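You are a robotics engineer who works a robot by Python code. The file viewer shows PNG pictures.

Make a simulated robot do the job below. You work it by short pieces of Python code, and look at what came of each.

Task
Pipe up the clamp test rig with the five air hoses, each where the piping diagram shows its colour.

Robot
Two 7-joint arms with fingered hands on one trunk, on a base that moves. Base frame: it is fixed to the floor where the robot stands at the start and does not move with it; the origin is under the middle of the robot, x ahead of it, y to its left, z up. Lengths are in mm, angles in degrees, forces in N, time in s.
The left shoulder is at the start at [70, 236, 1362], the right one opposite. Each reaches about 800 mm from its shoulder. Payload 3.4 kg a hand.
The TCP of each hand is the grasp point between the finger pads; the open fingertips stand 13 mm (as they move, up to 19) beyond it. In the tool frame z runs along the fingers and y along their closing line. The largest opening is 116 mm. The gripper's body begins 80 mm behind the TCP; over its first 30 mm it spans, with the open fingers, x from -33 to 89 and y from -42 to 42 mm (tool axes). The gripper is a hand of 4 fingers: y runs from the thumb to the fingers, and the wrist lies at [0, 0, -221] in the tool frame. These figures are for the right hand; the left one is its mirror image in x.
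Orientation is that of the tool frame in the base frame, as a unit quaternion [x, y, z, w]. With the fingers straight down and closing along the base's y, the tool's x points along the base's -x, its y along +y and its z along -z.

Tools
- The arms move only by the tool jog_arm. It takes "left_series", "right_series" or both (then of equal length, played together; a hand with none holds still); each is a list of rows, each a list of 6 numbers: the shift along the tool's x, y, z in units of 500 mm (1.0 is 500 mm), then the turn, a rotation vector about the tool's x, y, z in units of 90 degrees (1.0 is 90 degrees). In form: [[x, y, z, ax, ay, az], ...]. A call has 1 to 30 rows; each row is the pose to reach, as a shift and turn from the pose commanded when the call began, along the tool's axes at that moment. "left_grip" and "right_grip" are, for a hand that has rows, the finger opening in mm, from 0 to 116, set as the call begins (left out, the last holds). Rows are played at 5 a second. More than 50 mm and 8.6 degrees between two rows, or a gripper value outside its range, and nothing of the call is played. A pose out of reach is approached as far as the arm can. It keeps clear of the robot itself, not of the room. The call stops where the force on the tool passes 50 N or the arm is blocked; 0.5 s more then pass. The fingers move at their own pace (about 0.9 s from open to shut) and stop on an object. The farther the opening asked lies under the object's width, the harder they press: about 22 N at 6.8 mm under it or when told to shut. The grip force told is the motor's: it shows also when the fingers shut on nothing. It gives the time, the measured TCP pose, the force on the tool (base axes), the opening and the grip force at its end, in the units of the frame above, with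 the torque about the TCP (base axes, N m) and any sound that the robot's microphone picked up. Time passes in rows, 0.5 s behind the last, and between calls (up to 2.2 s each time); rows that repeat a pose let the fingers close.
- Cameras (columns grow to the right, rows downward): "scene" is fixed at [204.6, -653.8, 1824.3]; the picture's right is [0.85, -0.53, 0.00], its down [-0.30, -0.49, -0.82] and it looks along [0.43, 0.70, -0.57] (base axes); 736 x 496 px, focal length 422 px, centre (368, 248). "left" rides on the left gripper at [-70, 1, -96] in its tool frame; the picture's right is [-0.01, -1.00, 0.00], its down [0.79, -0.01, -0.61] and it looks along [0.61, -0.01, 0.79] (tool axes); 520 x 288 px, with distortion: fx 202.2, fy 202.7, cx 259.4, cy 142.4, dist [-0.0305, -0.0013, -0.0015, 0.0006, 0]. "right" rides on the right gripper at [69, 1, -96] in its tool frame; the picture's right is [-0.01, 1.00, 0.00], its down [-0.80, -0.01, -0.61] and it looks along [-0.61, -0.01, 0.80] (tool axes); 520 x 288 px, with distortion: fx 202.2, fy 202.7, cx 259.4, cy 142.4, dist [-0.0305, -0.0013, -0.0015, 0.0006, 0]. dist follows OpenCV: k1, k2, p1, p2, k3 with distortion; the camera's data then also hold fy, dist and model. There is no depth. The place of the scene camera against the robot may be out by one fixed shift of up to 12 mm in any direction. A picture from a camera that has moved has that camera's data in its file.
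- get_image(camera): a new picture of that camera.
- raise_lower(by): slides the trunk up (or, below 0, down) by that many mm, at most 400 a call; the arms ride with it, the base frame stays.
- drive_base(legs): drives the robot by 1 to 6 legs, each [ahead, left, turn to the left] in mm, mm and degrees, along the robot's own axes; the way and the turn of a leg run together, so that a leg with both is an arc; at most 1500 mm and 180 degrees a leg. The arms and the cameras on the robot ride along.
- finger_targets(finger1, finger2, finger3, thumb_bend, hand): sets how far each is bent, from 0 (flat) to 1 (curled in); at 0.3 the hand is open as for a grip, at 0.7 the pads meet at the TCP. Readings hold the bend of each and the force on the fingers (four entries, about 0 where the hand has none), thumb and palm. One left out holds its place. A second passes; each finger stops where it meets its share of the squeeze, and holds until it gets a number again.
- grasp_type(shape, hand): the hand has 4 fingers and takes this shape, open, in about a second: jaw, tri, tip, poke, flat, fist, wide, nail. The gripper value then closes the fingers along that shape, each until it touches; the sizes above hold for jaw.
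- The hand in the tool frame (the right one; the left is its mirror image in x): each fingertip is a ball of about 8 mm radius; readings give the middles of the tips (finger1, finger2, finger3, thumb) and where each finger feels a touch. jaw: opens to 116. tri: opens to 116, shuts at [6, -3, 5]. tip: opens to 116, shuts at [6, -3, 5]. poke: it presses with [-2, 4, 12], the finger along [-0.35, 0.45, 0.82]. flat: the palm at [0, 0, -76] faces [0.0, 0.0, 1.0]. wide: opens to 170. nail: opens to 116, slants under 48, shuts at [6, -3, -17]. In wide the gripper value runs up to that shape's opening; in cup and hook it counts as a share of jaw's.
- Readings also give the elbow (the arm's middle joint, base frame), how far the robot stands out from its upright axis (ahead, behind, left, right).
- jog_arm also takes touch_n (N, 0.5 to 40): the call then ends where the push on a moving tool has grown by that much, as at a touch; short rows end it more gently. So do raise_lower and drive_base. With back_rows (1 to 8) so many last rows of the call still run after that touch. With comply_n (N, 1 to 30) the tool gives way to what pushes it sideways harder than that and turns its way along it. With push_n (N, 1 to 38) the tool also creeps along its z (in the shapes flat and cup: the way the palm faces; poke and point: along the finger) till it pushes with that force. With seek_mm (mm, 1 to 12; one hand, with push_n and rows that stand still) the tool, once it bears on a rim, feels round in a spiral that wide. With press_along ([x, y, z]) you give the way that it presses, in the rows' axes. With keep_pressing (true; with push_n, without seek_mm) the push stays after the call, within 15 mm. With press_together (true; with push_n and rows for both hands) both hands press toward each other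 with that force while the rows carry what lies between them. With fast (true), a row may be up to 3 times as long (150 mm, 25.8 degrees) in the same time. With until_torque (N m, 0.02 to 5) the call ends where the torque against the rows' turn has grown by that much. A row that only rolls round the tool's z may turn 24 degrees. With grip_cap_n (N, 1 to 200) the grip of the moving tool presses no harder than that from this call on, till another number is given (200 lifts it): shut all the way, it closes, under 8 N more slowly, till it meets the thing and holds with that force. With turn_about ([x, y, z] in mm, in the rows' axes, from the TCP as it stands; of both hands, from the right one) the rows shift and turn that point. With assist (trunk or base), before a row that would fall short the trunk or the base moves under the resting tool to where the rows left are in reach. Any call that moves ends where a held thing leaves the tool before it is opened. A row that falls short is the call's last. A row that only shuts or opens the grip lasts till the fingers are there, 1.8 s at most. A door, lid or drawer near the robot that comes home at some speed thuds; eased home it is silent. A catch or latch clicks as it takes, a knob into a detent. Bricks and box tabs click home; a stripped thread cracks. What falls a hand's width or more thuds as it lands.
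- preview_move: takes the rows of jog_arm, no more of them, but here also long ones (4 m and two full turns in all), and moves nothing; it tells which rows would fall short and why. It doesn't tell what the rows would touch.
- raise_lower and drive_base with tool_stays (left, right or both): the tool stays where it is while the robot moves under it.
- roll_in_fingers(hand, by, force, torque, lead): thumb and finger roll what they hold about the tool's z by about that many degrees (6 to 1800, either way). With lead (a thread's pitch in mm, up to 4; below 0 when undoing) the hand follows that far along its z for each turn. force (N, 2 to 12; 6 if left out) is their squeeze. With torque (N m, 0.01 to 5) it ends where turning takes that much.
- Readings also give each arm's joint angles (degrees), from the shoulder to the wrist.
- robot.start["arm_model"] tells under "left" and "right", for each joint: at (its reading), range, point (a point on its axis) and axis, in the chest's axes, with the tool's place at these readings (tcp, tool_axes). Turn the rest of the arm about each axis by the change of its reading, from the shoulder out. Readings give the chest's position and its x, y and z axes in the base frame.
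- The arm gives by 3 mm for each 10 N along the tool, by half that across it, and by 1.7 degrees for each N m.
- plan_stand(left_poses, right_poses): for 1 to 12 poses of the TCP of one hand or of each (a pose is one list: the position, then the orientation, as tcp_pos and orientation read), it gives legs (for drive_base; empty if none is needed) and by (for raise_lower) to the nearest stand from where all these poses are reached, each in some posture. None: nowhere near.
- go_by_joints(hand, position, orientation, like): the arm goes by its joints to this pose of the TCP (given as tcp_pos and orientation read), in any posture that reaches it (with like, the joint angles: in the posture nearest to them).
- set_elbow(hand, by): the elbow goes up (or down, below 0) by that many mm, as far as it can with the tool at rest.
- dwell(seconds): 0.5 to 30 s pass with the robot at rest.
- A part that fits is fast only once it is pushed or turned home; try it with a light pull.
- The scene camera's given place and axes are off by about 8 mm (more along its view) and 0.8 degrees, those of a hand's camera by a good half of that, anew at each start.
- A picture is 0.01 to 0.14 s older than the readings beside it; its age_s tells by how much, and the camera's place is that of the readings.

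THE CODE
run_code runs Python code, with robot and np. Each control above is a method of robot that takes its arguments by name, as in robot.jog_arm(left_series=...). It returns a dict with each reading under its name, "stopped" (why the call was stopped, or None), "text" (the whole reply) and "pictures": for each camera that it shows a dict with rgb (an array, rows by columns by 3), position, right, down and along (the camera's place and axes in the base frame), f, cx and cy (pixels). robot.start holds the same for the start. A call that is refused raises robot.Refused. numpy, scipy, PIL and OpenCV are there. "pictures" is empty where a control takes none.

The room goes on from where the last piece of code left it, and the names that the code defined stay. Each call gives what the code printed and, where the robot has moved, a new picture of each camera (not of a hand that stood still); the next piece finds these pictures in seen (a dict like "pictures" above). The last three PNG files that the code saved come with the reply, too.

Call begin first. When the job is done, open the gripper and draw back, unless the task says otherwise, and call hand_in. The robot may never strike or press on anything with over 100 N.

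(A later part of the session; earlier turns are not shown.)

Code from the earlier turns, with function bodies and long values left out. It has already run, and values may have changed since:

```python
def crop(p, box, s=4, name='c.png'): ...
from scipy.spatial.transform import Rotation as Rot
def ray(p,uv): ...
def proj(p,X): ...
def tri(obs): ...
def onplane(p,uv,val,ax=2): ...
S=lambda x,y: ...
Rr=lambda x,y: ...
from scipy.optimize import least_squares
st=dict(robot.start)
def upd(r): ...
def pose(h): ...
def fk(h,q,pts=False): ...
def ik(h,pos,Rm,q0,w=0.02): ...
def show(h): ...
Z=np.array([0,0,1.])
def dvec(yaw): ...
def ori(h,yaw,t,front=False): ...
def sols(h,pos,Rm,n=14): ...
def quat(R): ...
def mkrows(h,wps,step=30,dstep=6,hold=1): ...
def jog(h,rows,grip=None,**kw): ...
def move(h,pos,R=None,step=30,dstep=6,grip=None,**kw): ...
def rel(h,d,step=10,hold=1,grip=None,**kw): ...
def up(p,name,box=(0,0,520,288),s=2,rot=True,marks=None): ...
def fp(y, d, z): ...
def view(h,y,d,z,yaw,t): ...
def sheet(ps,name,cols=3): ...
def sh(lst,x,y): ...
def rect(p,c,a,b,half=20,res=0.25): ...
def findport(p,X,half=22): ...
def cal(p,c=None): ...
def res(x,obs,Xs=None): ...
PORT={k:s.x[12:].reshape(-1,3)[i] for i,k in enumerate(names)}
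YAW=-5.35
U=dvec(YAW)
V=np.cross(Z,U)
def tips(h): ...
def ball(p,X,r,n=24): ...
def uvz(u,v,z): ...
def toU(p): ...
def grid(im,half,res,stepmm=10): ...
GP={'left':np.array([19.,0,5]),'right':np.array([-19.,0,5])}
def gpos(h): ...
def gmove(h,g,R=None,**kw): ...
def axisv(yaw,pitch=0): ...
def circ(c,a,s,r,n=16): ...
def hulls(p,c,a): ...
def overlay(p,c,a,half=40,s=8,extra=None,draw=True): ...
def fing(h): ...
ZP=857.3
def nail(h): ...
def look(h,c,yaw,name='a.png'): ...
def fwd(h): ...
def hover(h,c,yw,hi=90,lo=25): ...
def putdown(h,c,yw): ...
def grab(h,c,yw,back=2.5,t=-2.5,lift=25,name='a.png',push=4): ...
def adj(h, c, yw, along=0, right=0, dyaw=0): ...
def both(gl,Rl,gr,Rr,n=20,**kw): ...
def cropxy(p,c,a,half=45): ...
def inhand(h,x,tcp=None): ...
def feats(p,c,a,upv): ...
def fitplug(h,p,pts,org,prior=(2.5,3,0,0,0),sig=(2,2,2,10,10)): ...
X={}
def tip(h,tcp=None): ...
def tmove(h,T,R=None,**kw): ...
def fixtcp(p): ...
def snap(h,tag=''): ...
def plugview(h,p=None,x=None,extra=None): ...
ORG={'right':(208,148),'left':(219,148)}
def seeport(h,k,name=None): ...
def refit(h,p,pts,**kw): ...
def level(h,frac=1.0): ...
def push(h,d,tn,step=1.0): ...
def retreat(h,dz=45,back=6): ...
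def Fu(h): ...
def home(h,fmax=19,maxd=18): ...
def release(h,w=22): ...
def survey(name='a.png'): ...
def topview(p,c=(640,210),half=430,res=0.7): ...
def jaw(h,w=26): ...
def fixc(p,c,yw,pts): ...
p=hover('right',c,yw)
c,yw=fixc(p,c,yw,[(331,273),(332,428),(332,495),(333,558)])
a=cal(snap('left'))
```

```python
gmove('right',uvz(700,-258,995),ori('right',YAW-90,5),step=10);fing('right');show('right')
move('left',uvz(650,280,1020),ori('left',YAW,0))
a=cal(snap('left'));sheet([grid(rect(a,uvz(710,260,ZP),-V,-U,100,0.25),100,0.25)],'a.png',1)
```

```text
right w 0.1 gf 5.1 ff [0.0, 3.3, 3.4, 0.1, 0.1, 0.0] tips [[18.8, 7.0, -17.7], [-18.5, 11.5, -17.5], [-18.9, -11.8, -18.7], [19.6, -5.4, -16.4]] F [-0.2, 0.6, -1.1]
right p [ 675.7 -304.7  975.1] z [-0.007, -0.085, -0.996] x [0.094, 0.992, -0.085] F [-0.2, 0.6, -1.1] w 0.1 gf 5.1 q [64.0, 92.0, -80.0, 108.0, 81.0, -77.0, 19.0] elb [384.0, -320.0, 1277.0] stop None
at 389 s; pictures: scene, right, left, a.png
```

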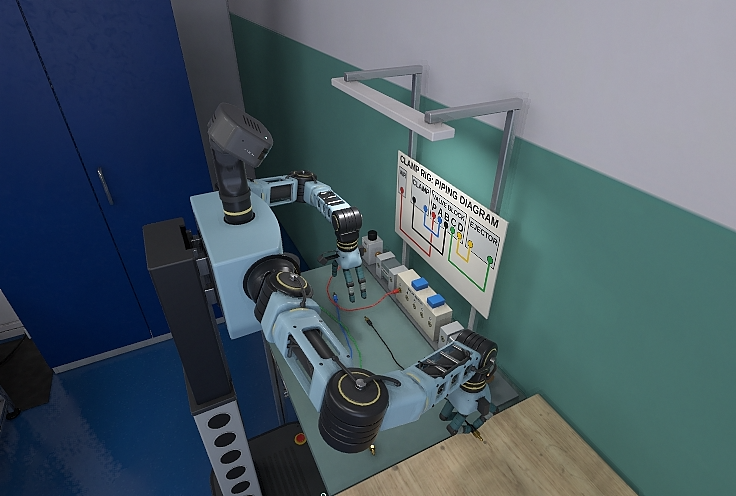

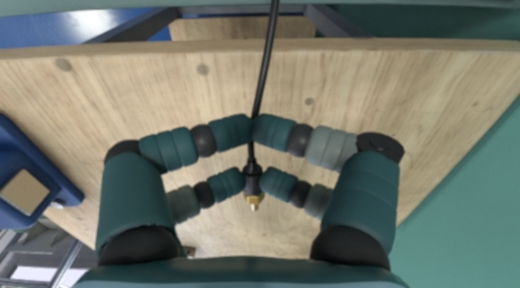

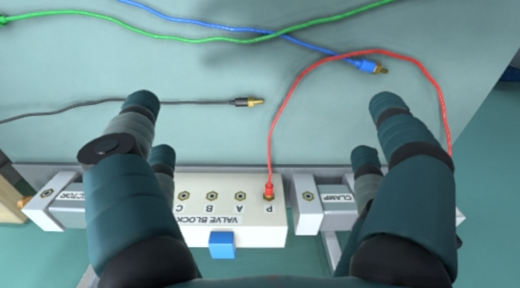

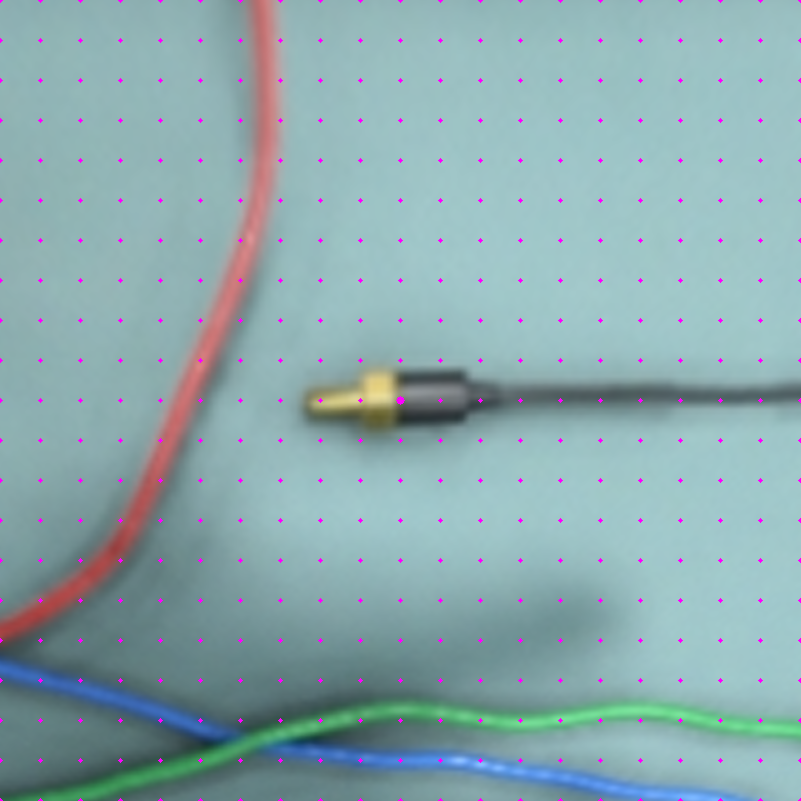

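```python
move('left',uvz(690,260,1000),ori('left',YAW+60,0));nail('left')
c=uvz(710,252,ZP);yw=YAW+93
p=hover('left',c,yw)
```

```text
left p [731.8 166.7 864.9] z [0.004, 0.001, -1.0] x [0.041, 0.999, 0.002] F [-1.0, -0.2, 0.0] w 25.2 gf 0.1 q [57.0, 17.0, -88.0, 92.0, 58.0, -84.0, 79.0] elb [658.0, 460.0, 1135.0] stop None
at 398 s; pictures: scene, left, a.png
```

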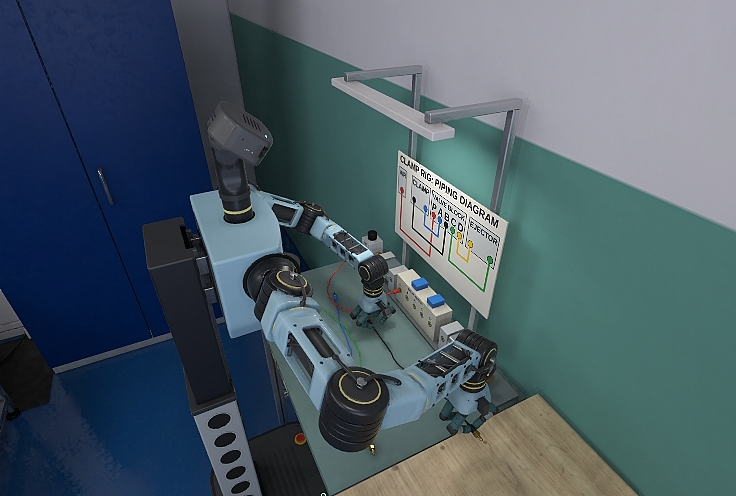

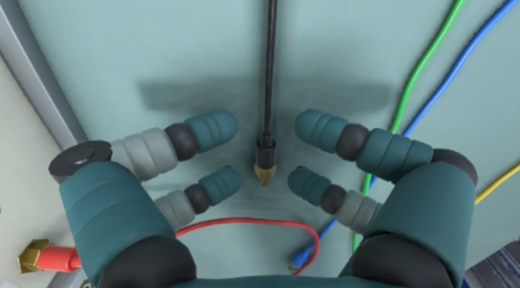

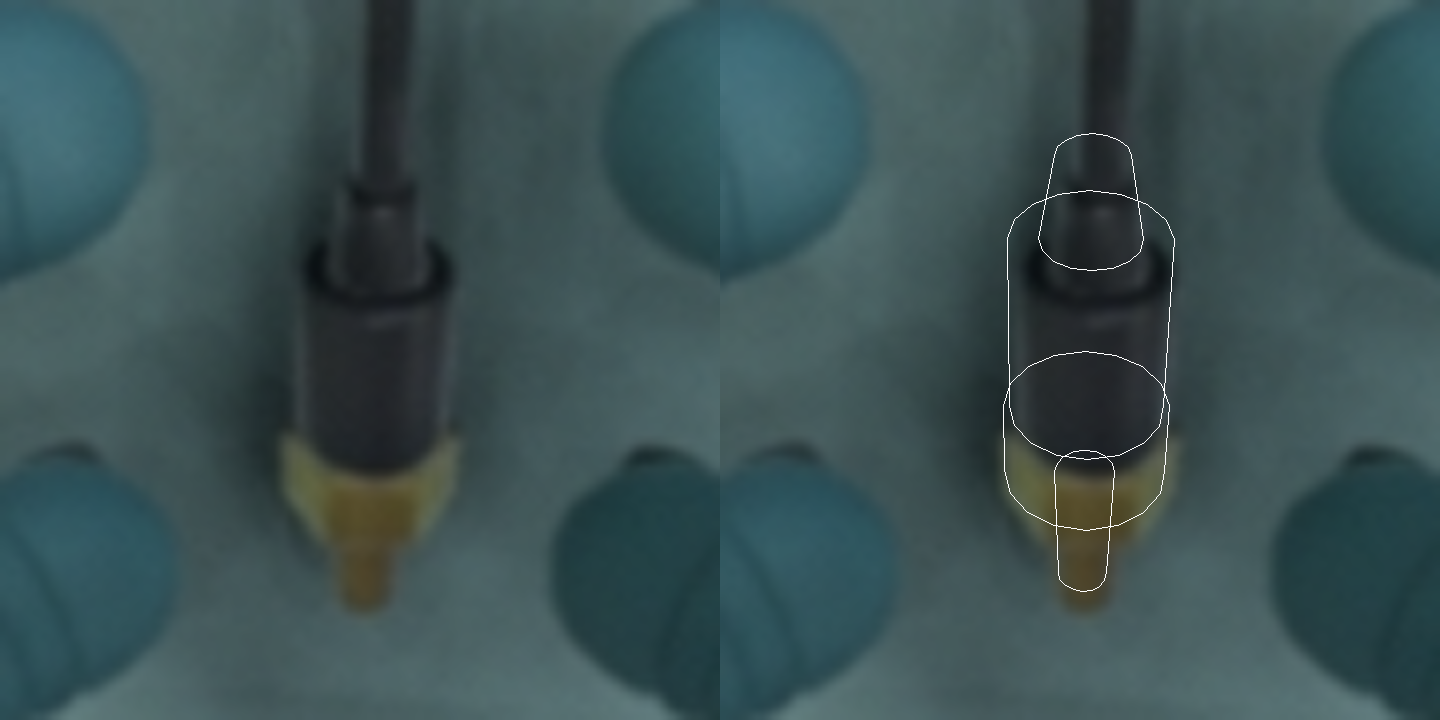

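```python
c,yw=fixc(p,c,yw,[(378,312),(372,478),(370,545),(366,606)])
grab('left',c,yw,name='b.png',lift=15)
if min(st['left_finger forces'][1:3])>2:
    both(uvz(712,270,1000),ori('left',YAW+85,0),uvz(712,-190,1010),ori('right',YAW-85,0),n=14)
    both(uvz(740,385,1020),ori('left',YAW+40,0),uvz(740,20,1020),ori('right',YAW-40,0),n=22)
    both(uvz(765,445,1000),ori('left',YAW,0),uvz(765,198,1000),ori('right',YAW,0),n=20)
    both(uvz(775,445,945),ori('left',YAW,0),uvz(775,198,945),ori('right',YAW,0),n=8)
for h in('left','right'): show(h);fing(h)
pr,i1=plugview('right');pl_,i2=plugview('left');sheet(i1+i2,'a.png',2)
```

```text
plug [709.4 254.4 857.3] yaw 92.8 res [-0.   0.1  0.   0.3  0.   0.3 -0.  -0.8]
STOPPED: stopped in row 7 (left hand): the force on the tool changed by as much as was asked; the commanded pose now lies on the row's line, as far along as the tool got
touch [710.1 249.7 859.9] want [709.5 251.9 857.3]
left w 0.0 gf 22.1 ff [0.0, 19.3, 19.0, 0.0, 0.0, 0.0] tips [[-18.9, 7.8, -16.7], [18.6, 11.3, -19.5], [18.9, -9.9, -19.3], [-19.5, -4.1, -17.1]] F [0.3, 0.7, 3.3]
left w 0.0 gf 22.2 ff [0.0, 17.4, 17.2, 0.0, 0.1, 0.0] tips [[-18.9, 7.8, -16.7], [18.6, 11.3, -19.5], [18.9, -9.9, -19.3], [-19.5, -4.1, -17.1]] F [-0.1, 0.5, -0.1]
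[None, [17.8, 6.3, -17.1], [19.0, -6.0, -17.9], None]
left p [794.9 374.9 926.2] z [0.002, 0.002, -1.0] x [0.995, -0.098, 0.002] F [0.6, -0.3, 0.3] w 0.0 gf 4.7 q [64.0, 53.0, -83.0, 107.0, 71.0, -82.0, -37.0] elb [613.0, 613.0, 1202.0] stop None
left w 0.0 gf 4.7 ff [0.0, 2.9, 2.5, 0.1, 0.1, 0.0] tips [[-19.5, 9.1, -16.2], [19.3, 12.8, -18.7], [19.1, -11.1, -19.1], [-19.5, -4.1, -17.1]] F [0.6, -0.3, 0.3]
right p [771.6 126.3 928.1] z [0.0, 0.0, -1.0] x [-0.996, 0.094, 0.0] F [0.2, 0.9, -0.4] w 0.1 gf 4.8 q [69.0, 22.0, -88.0, 94.0, 70.0, -85.0, -17.0] elb [628.0, -143.0, 1184.0] stop None
right w 0.1 gf 4.8 ff [0.1, 2.2, 2.6, 0.0, 0.0, 0.0] tips [[18.8, 7.0, -17.7], [-18.9, 10.7, -17.8], [-18.9, -11.8, -18.7], [19.6, -5.4, -16.4]] F [0.2, 0.9, -0.4]
at 424 s; pictures: scene, right, left, b.png, a.png
```

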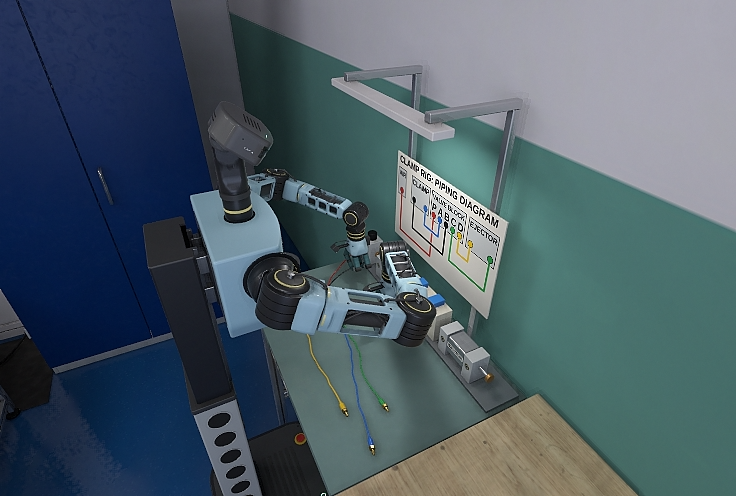

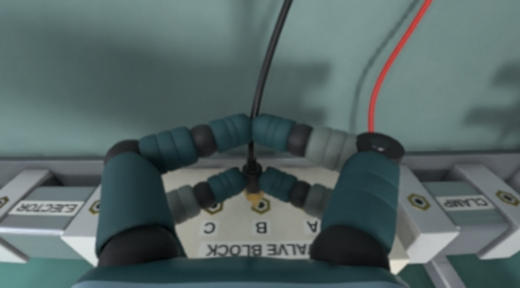

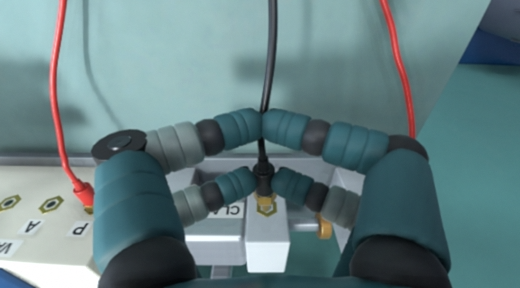

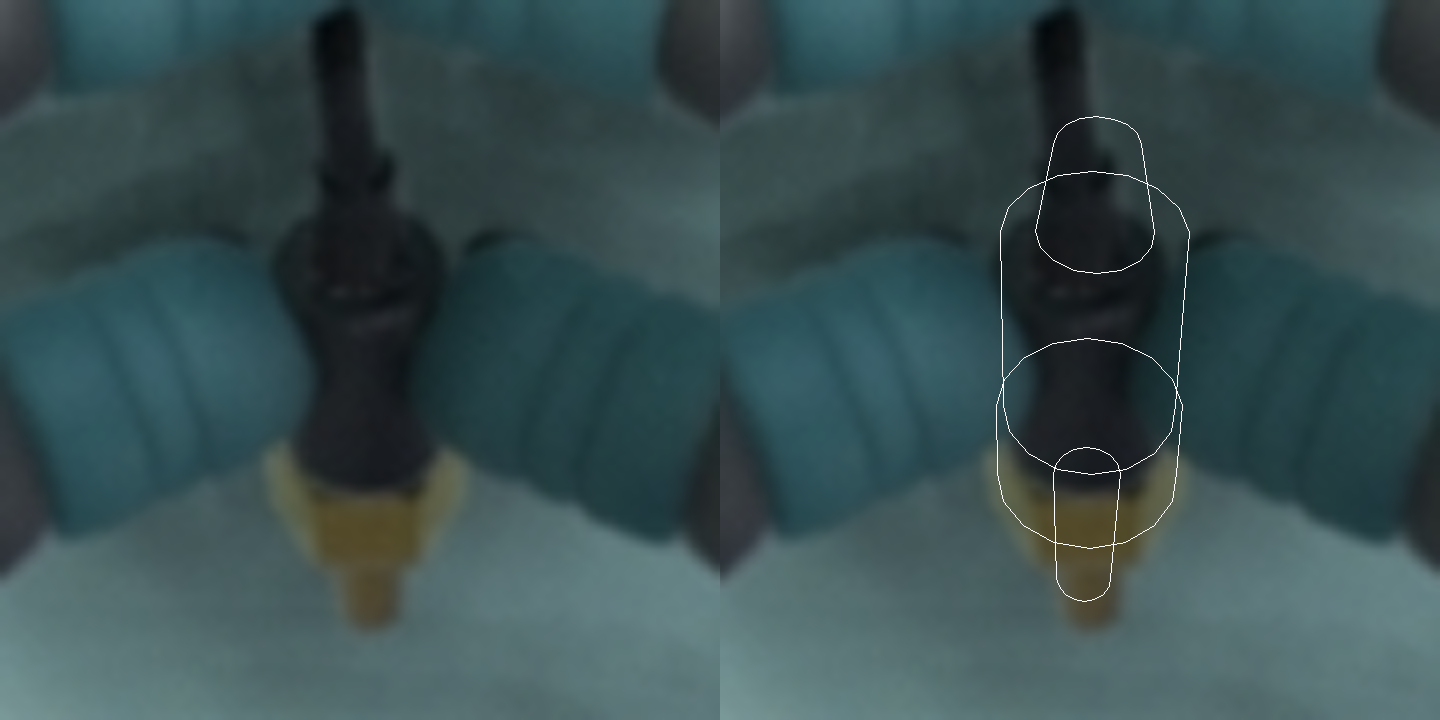

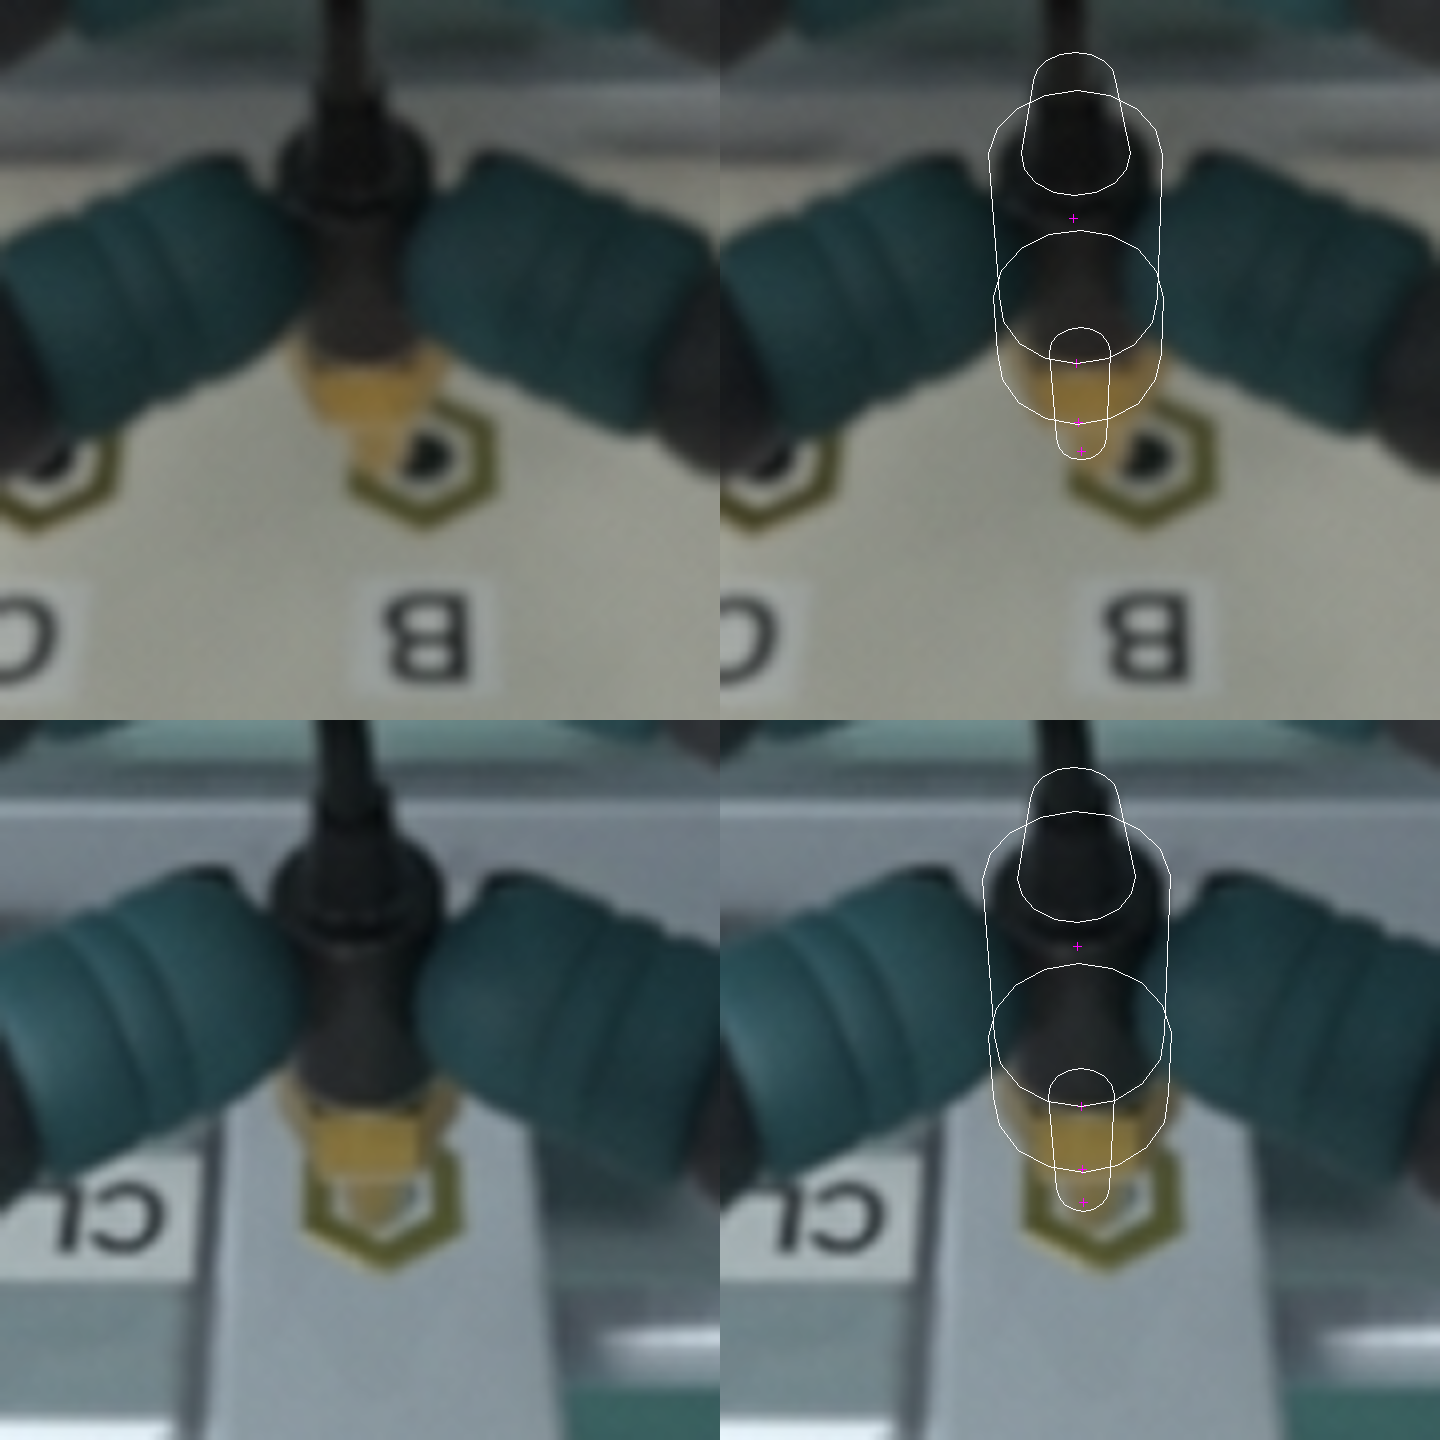

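```python
refit('right',pr,[(354,214),(364,368),(368,426),(375,472)])
refit('left',pl_,[(358,226),(365,392),(368,458),(372,503)])
def preport(h,k,gap=14):
    c,a,u=inhand(h,X[h]);R=Rot.from_rotvec(np.cross(a,U)*0.85).as_matrix()@pose(h)[1]
    tmove(h,PORT[k]-U*(gap+12)+Z*3,R,step=10,dstep=2)
    tmove(h,PORT[k]-U*gap,step=4,touch_n=3);fing(h)
preport('right','B');preport('left','CLL')
er,i1,pr=seeport('right','B');el,i2,pl_=seeport('left','CLL');sheet(i1+i2,'a.png',2)
```

```text
right s,dz,dy,pitch(down+),yaw [ 2.5  6.  -0.2  0.4  0.7] res [-0.  -0.2  0.   0.   0.   0.6 -0.  -0.4] sd [1.5 1.2 0.2 0.8 0.5]
left s,dz,dy,pitch(down+),yaw [ 3.4  4.7 -0.2 -0.1  2.8] res [-0.  -0.2  0.1  0.2  0.1  0.4 -0.1 -0.3] sd [1.5 1.2 0.2 0.8 0.5]
right w 0.1 gf 5.1 ff [0.0, 2.3, 2.3, 0.0, 0.0, 0.0] tips [[18.8, 7.0, -17.7], [-18.9, 10.7, -17.8], [-18.9, -11.8, -18.7], [19.6, -5.4, -16.4]] F [-0.2, -0.2, -0.3]
left w 0.0 gf 4.9 ff [0.0, 2.7, 2.6, 0.0, 0.0, 0.1] tips [[-19.5, 9.1, -16.2], [19.3, 12.8, -18.7], [19.1, -11.1, -19.1], [-19.5, -4.1, -17.1]] F [0.2, 0.1, 0.6]
right B score 0.94 seen-map [-0.   0.3 -0.7] port-tip [13.9  0.5  0.1] axis [0.1 0. ]
left CLL score 0.93 seen-map [ 0.   0.7 -1.3] port-tip [14.2  1.  -1.3] axis [0.6 0.1]
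at 428 s; pictures: scene, right, left, a.png
```

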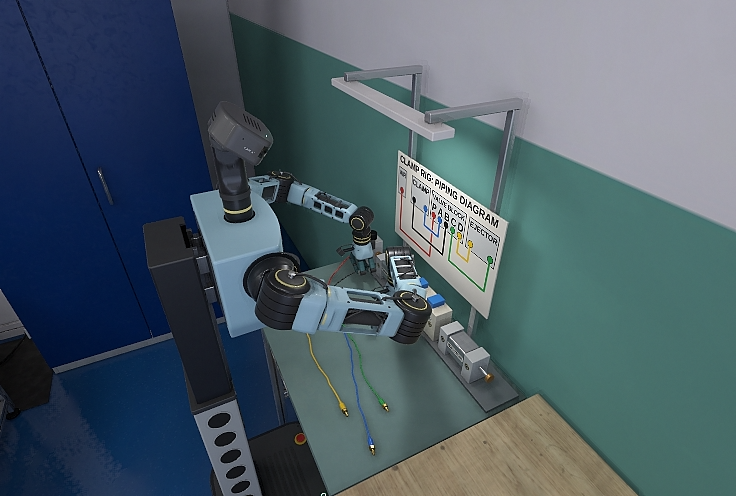

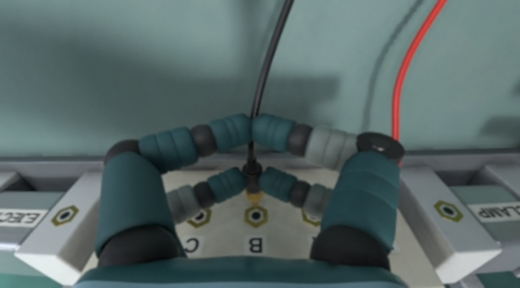

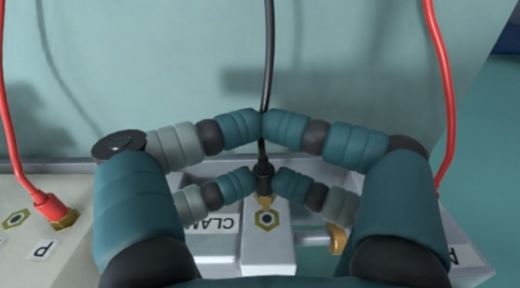

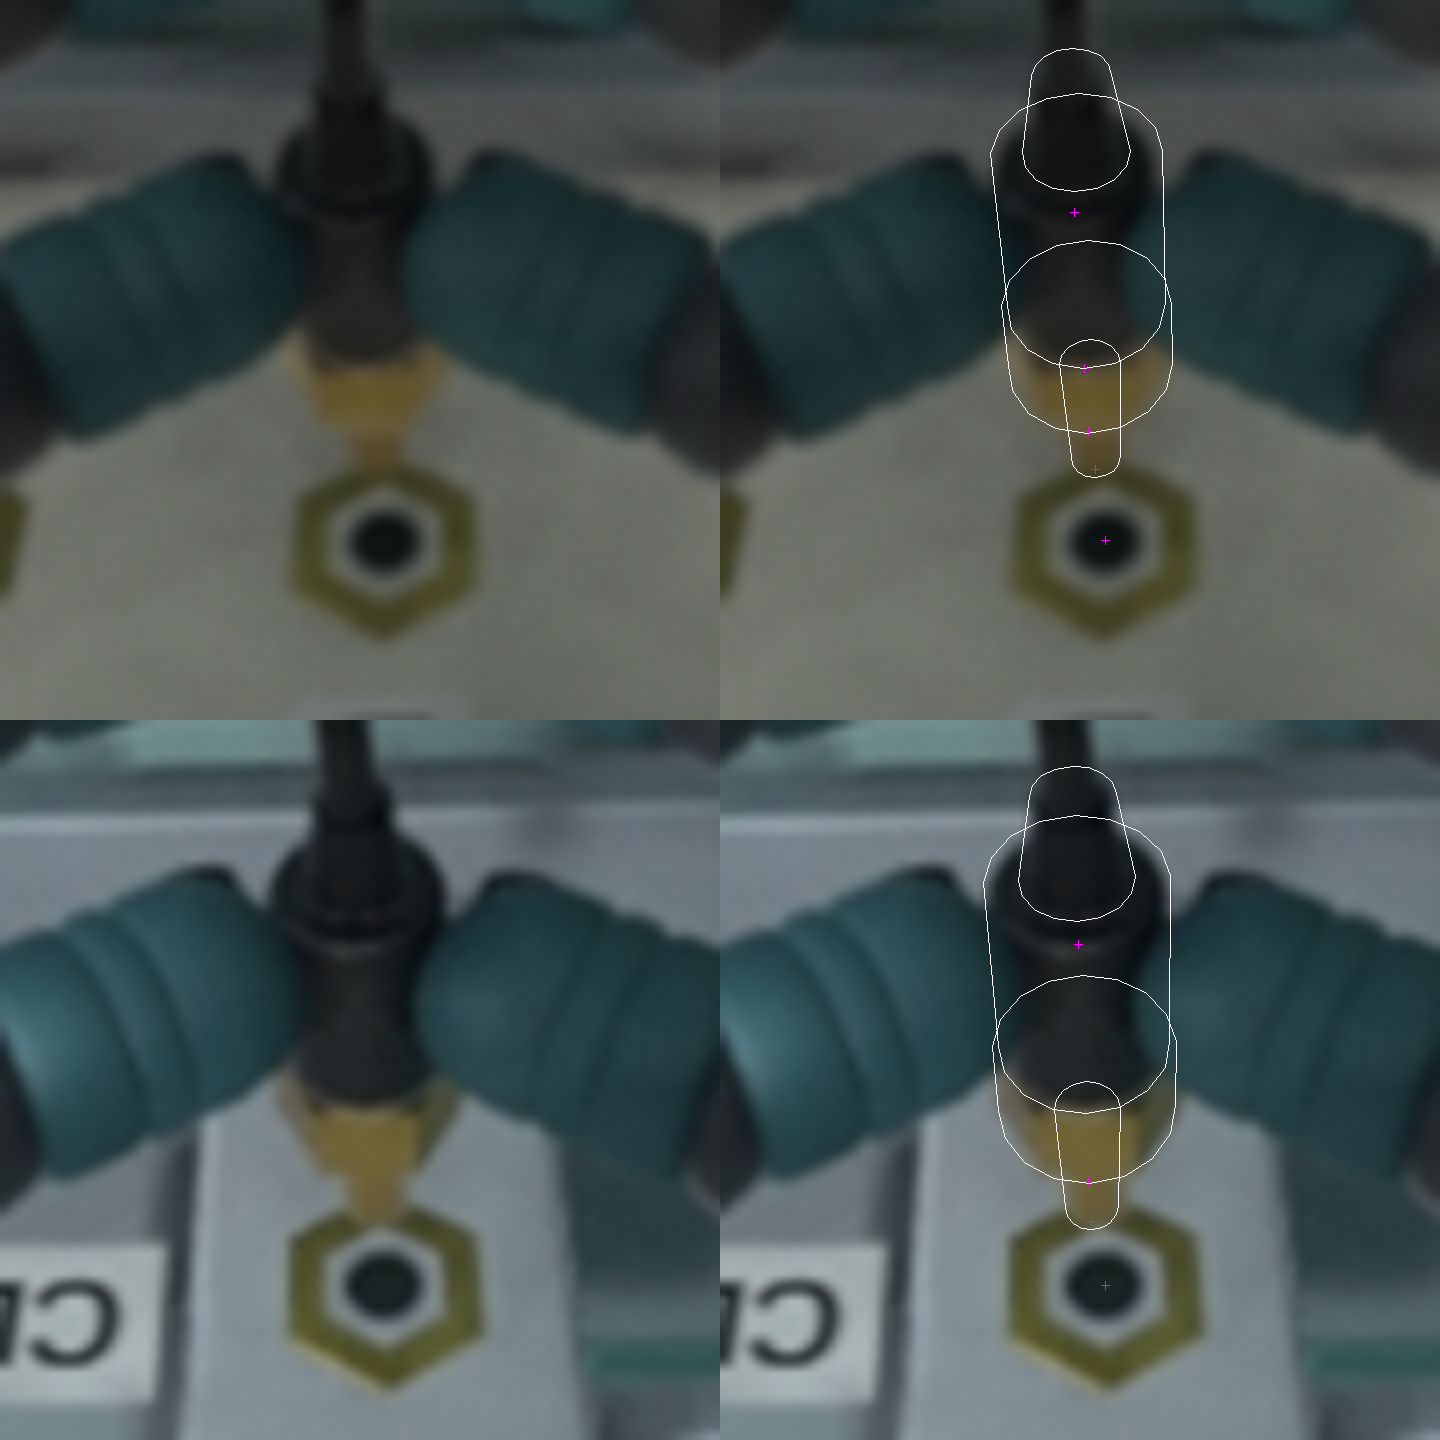

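```python
def start(h,k):
    e,i1,p=seeport(h,k)
    for it in range(3):
        rel(h,V*e[1]+Z*e[2]+U*(e[0]-5.5 if it==0 else 0),step=1.5,touch_n=2)
        e,i1,p=seeport(h,k)
        if np.hypot(*e[1:])<1.1: break
    else:
        print('not lined up');sheet(i1,'a.png',2);return False
    g0=gpos(h)@U+e[0];print('G at face contact',g0)
    r=push(h,e[0]+7,4)
    ims=[i1[1],plugview(h)[1][0]]
    print('depth',gpos(h)@U-g0)
    if gpos(h)@U-g0<2.5: print('not in?');sheet(ims,'a.png',2);return False
    for i in range(4):
        push(h,2,6);print('depth',gpos(h)@U-g0)
        if Fu(h)>6.0 or gpos(h)@U-g0>9.5: break
    ims.append(plugview(h)[1][0]);sheet(ims,'a.png',2);return True
start('right','B')
```

```text
right B score 0.94 seen-map [-0.   0.3 -0.7] port-tip [13.9  0.5  0.1] axis [0.1 0. ]
right B score 0.85 seen-map [-0.  1.  2.] port-tip [ 4.2 -0.3  0.6] axis [-0.  0.]
G at face contact 810.9805477102311
F(uvz) [-3.4  0.3  1.1] G [815.7 204.6 919.2] ff [0.0, 2.3, 2.6, 0.0, 0.0, 0.0] gf 5.0
depth 4.683915349202948
F(uvz) [-3.9 -0.9  0.5] G [816.6 205.6 919.3] ff [0.0, 2.3, 2.9, 0.0, 0.0, 0.0] gf 5.6
depth 5.595643522412843
F(uvz) [-4.6  0.2  0.4] G [818.7 203.6 919. ] ff [0.0, 2.2, 2.8, 0.0, 0.0, 0.0] gf 5.3
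depth 7.692493441323904
F(uvz) [-7.  -0.1 -0.4] G [820.5 204.1 919.8] ff [0.1, 2.0, 2.8, 0.0, 0.1, 0.0] gf 4.9
depth 9.52038535762631
at 436 s; pictures: scene, right, a.png
```

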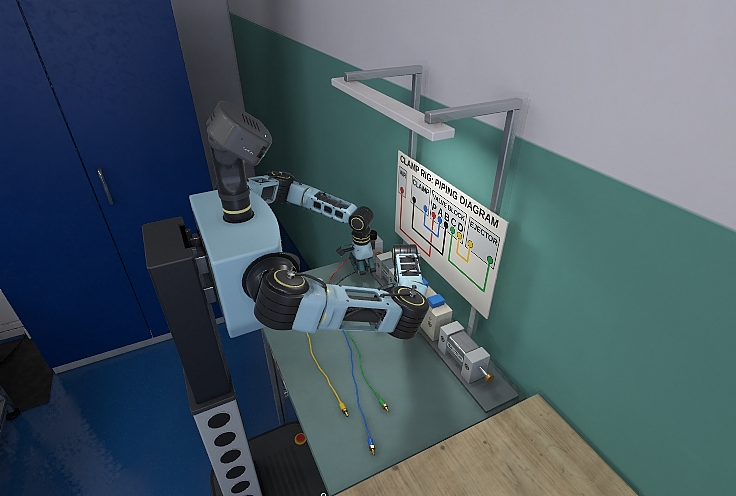

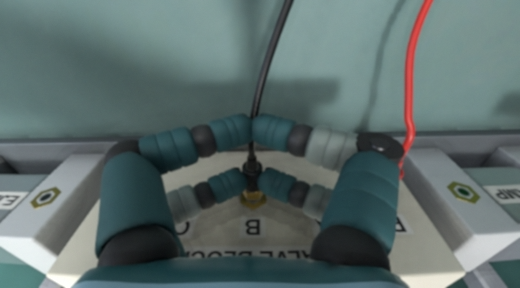

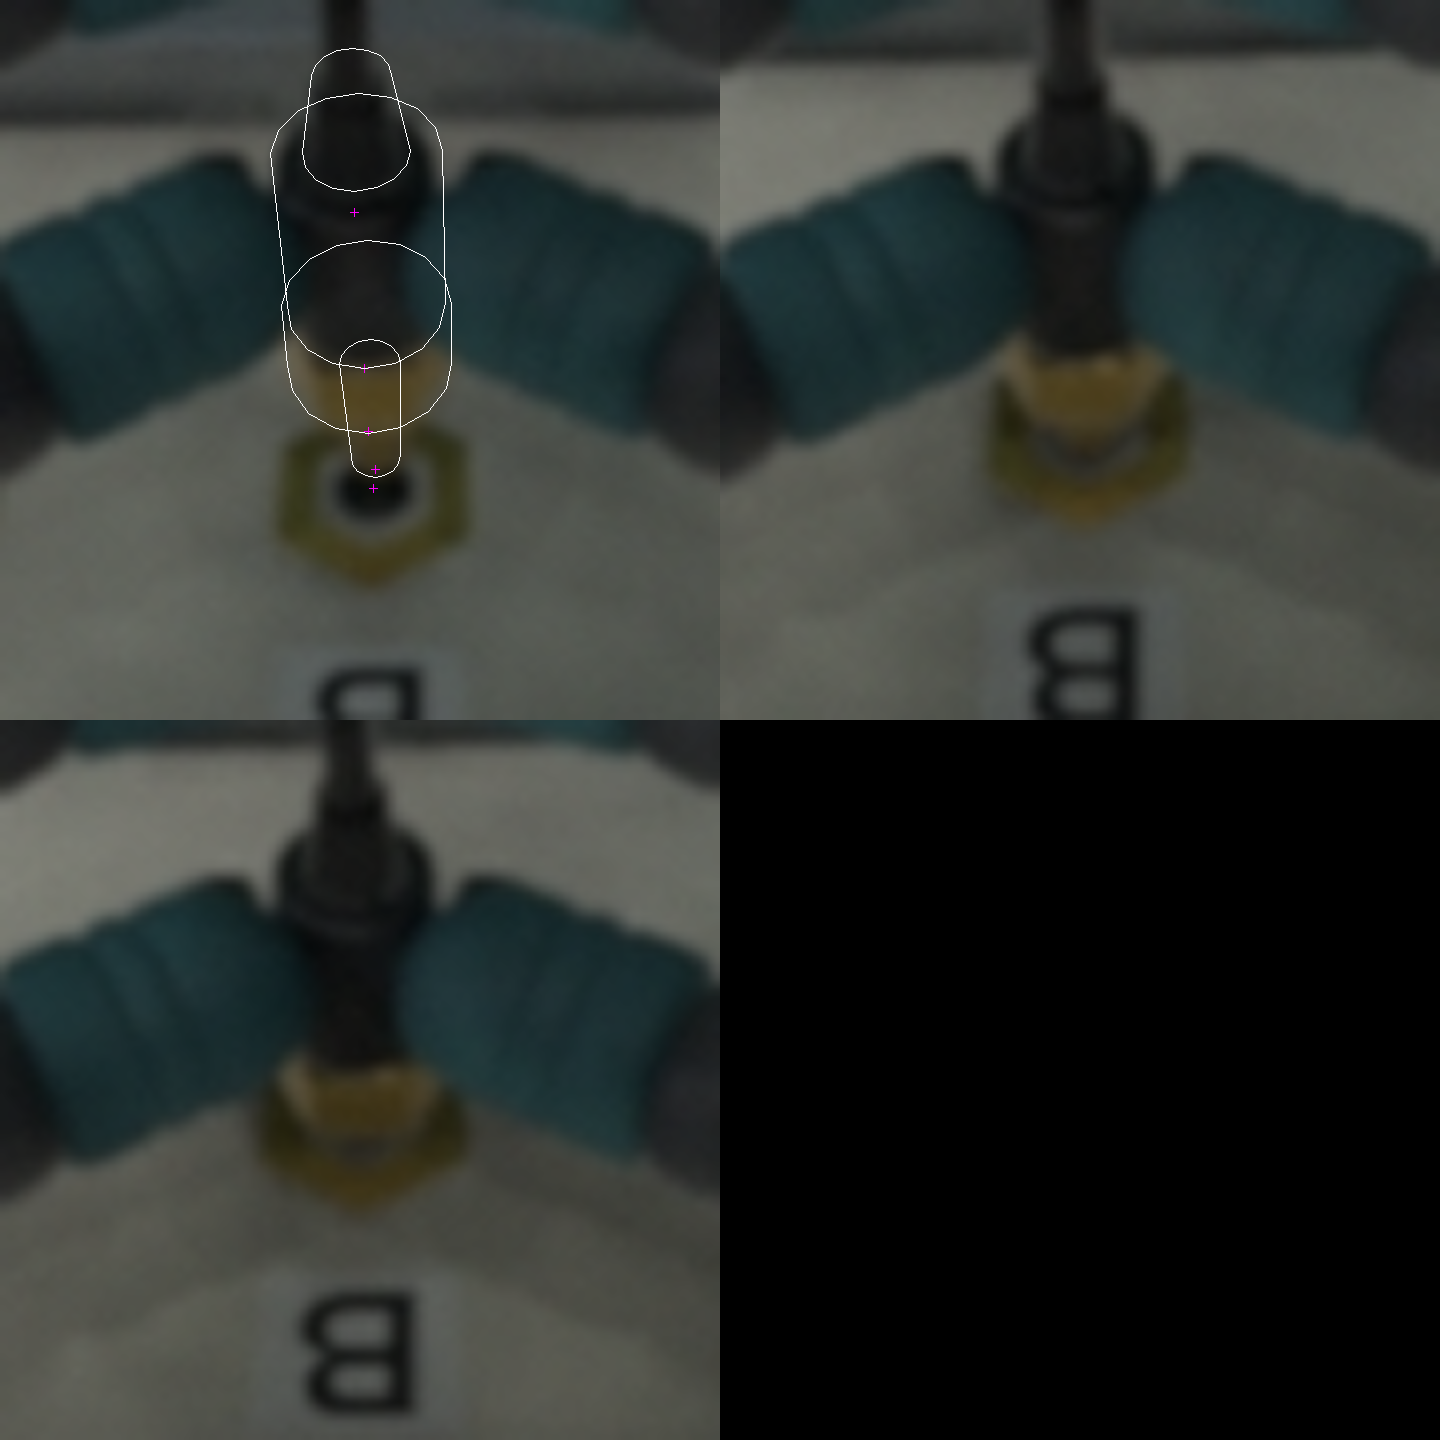

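```python
start('left','CLL')
```

```text
left CLL score 0.93 seen-map [ 0.  -0.8  1.3] port-tip [13.6  0.8 -0.9] axis [0.6 0.1]
left CLL score 0.85 seen-map [-0.   1.5  0.3] port-tip [ 6.2 -0.4 -0.6] axis [0.7 0. ]
G at face contact 812.1838531603312
STOPPED: stopped in row 15 (left hand): the force on the tool changed by as much as was asked; the commanded pose now lies on the row's line, as far along as the tool got
F(uvz) [-3.8  0.  -0.2] G [816.5 450.9 919.4] ff [0.1, 2.1, 1.7, 0.0, 0.1, 0.0] gf 4.9
depth 4.331383852318822
F(uvz) [-3.9 -0.3  0.2] G [817.4 451.8 918.9] ff [0.0, 1.0, 1.0, 0.1, 0.1, 0.0] gf 4.5
depth 5.180545694564444
F(uvz) [-5.6  0.6  1.3] G [819.6 450.6 919.2] ff [0.2, 3.5, 4.0, 0.0, 0.0, 0.1] gf 7.3
depth 7.40094907472735
F(uvz) [-4.5  0.8  1.9] G [821.4 450.7 919.8] ff [0.1, 0.4, 1.5, 0.0, 0.0, 0.1] gf 4.8
depth 9.166417354282885
F(uvz) [-6.9  1.6  3.9] G [824.6 451.8 919.1] ff [0.0, 0.7, 3.7, 0.0, 0.1, 0.0] gf 5.2
depth 12.414448050333363
at 446 s; pictures: scene, left, a.png
```

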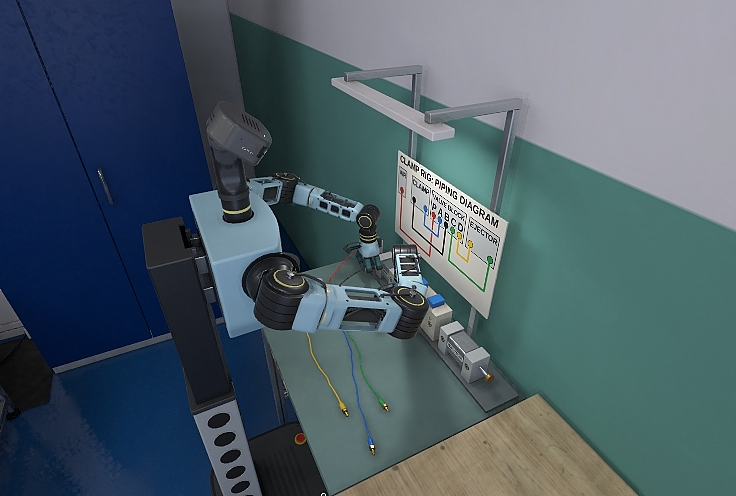

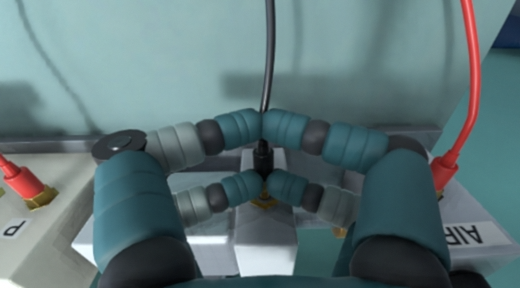

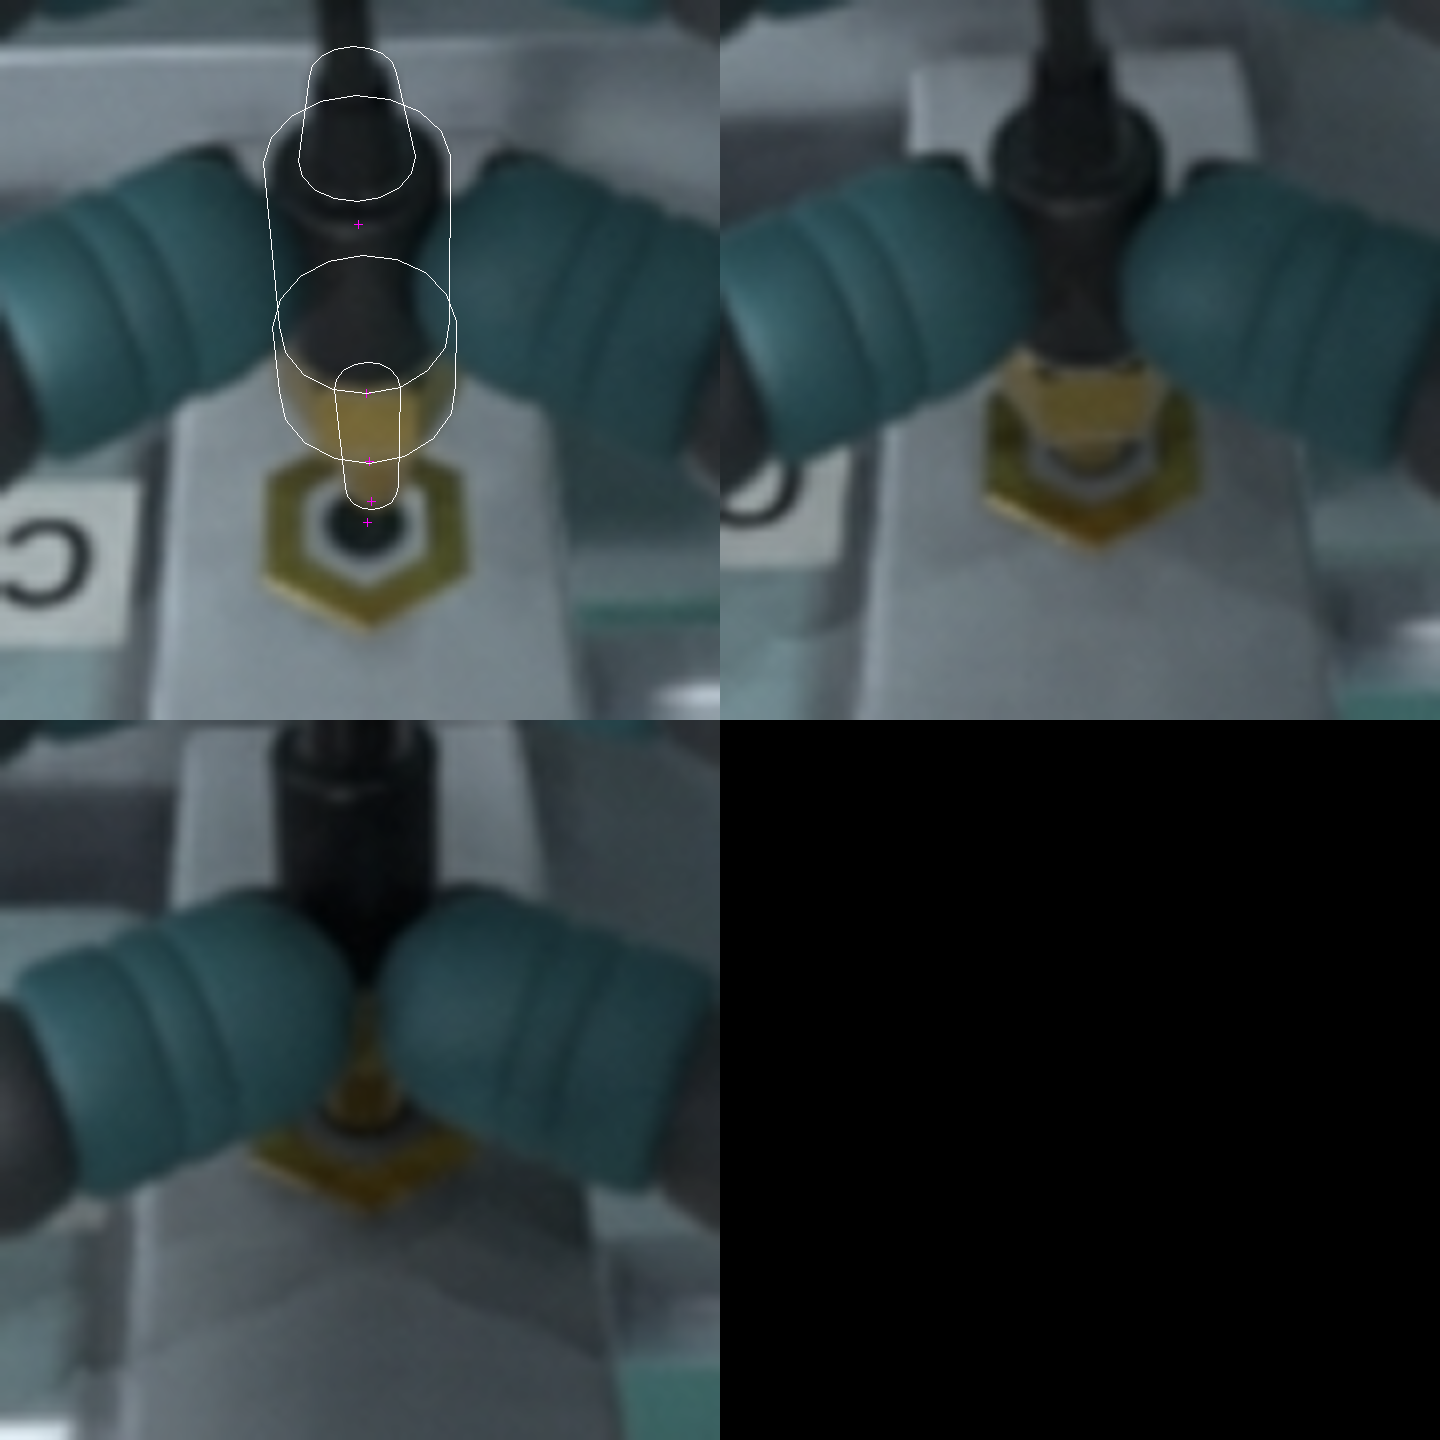

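```python
jog('left',[[0]*6]*3,grip=22);fing('left');print(toU(gpos('left')))
p,ims=plugview('left');sheet(ims[:1],'a.png',1)
```

```text
left w 22.2 gf 0.1 ff [0.1, 0.0, 0.1, 0.0, 0.0, 0.1] tips [[-19.2, 18.6, -16.6], [19.1, 18.8, -16.5], [19.3, -18.3, -16.9], [-18.6, -19.1, -16.6]] F [0.3, -0.1, 0.6]
[824.  450.4 918.5]
at 448 s; pictures: scene, left, a.png
```

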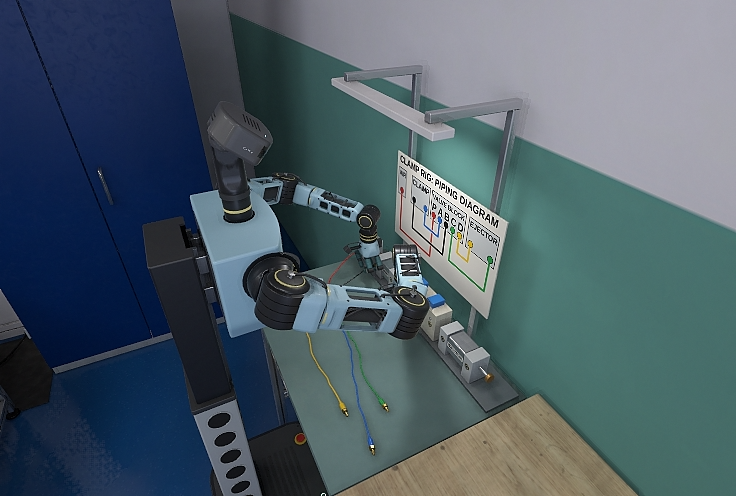

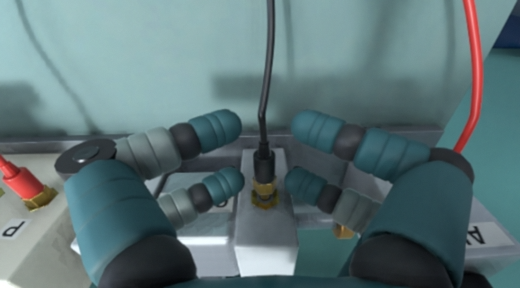

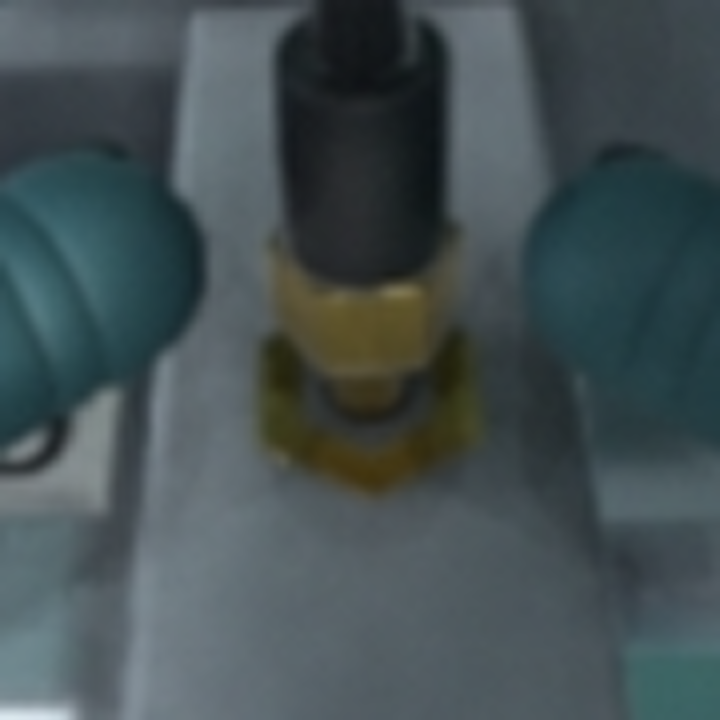

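```python
def fitin(h,k,p,pts,holepx):
    org=np.array(ORG[h]);uv=(np.array(pts,float)+.5)/8-.5+org
    o,d=ray(p,(np.array(holepx)+.5)/8-.5+org);Pm=o+d*((PORT[k]-o)@U)/(d@U)
    def pz(x):
        a=axisv(YAW+x[2],x[1]);u=Z-a*(a@Z);u/=np.linalg.norm(u);return Pm-a*(30.5-x[0]),a,u
    s=least_squares(lambda x:(feats(p,*pz(x))[:3]-uv).ravel(),[5,0,0]);c,a,u=pz(s.x)
    tp,R=p['tcp'];dv=toU(c-(tp+R@GP[h]))
    print('depth,pitch,yaw',s.x,'res',s.fun,'hole-map',toU(Pm-PORT[k]),'sleeve-G',dv);return dv,s.x
dv,xx=fitin('left','CLL',p,[(360,100),(364,287),(365,375)],(368,390))
```

```text
depth,pitch,yaw [2.9 2.  0.1] res [-0.1 -0.3  0.1  0.8  0.3 -0.5] hole-map [ 0.   0.5 -0.3] sleeve-G [-6.7  0.1 -5.8]
at 448 s; pictures: none, as the robot has not moved
```

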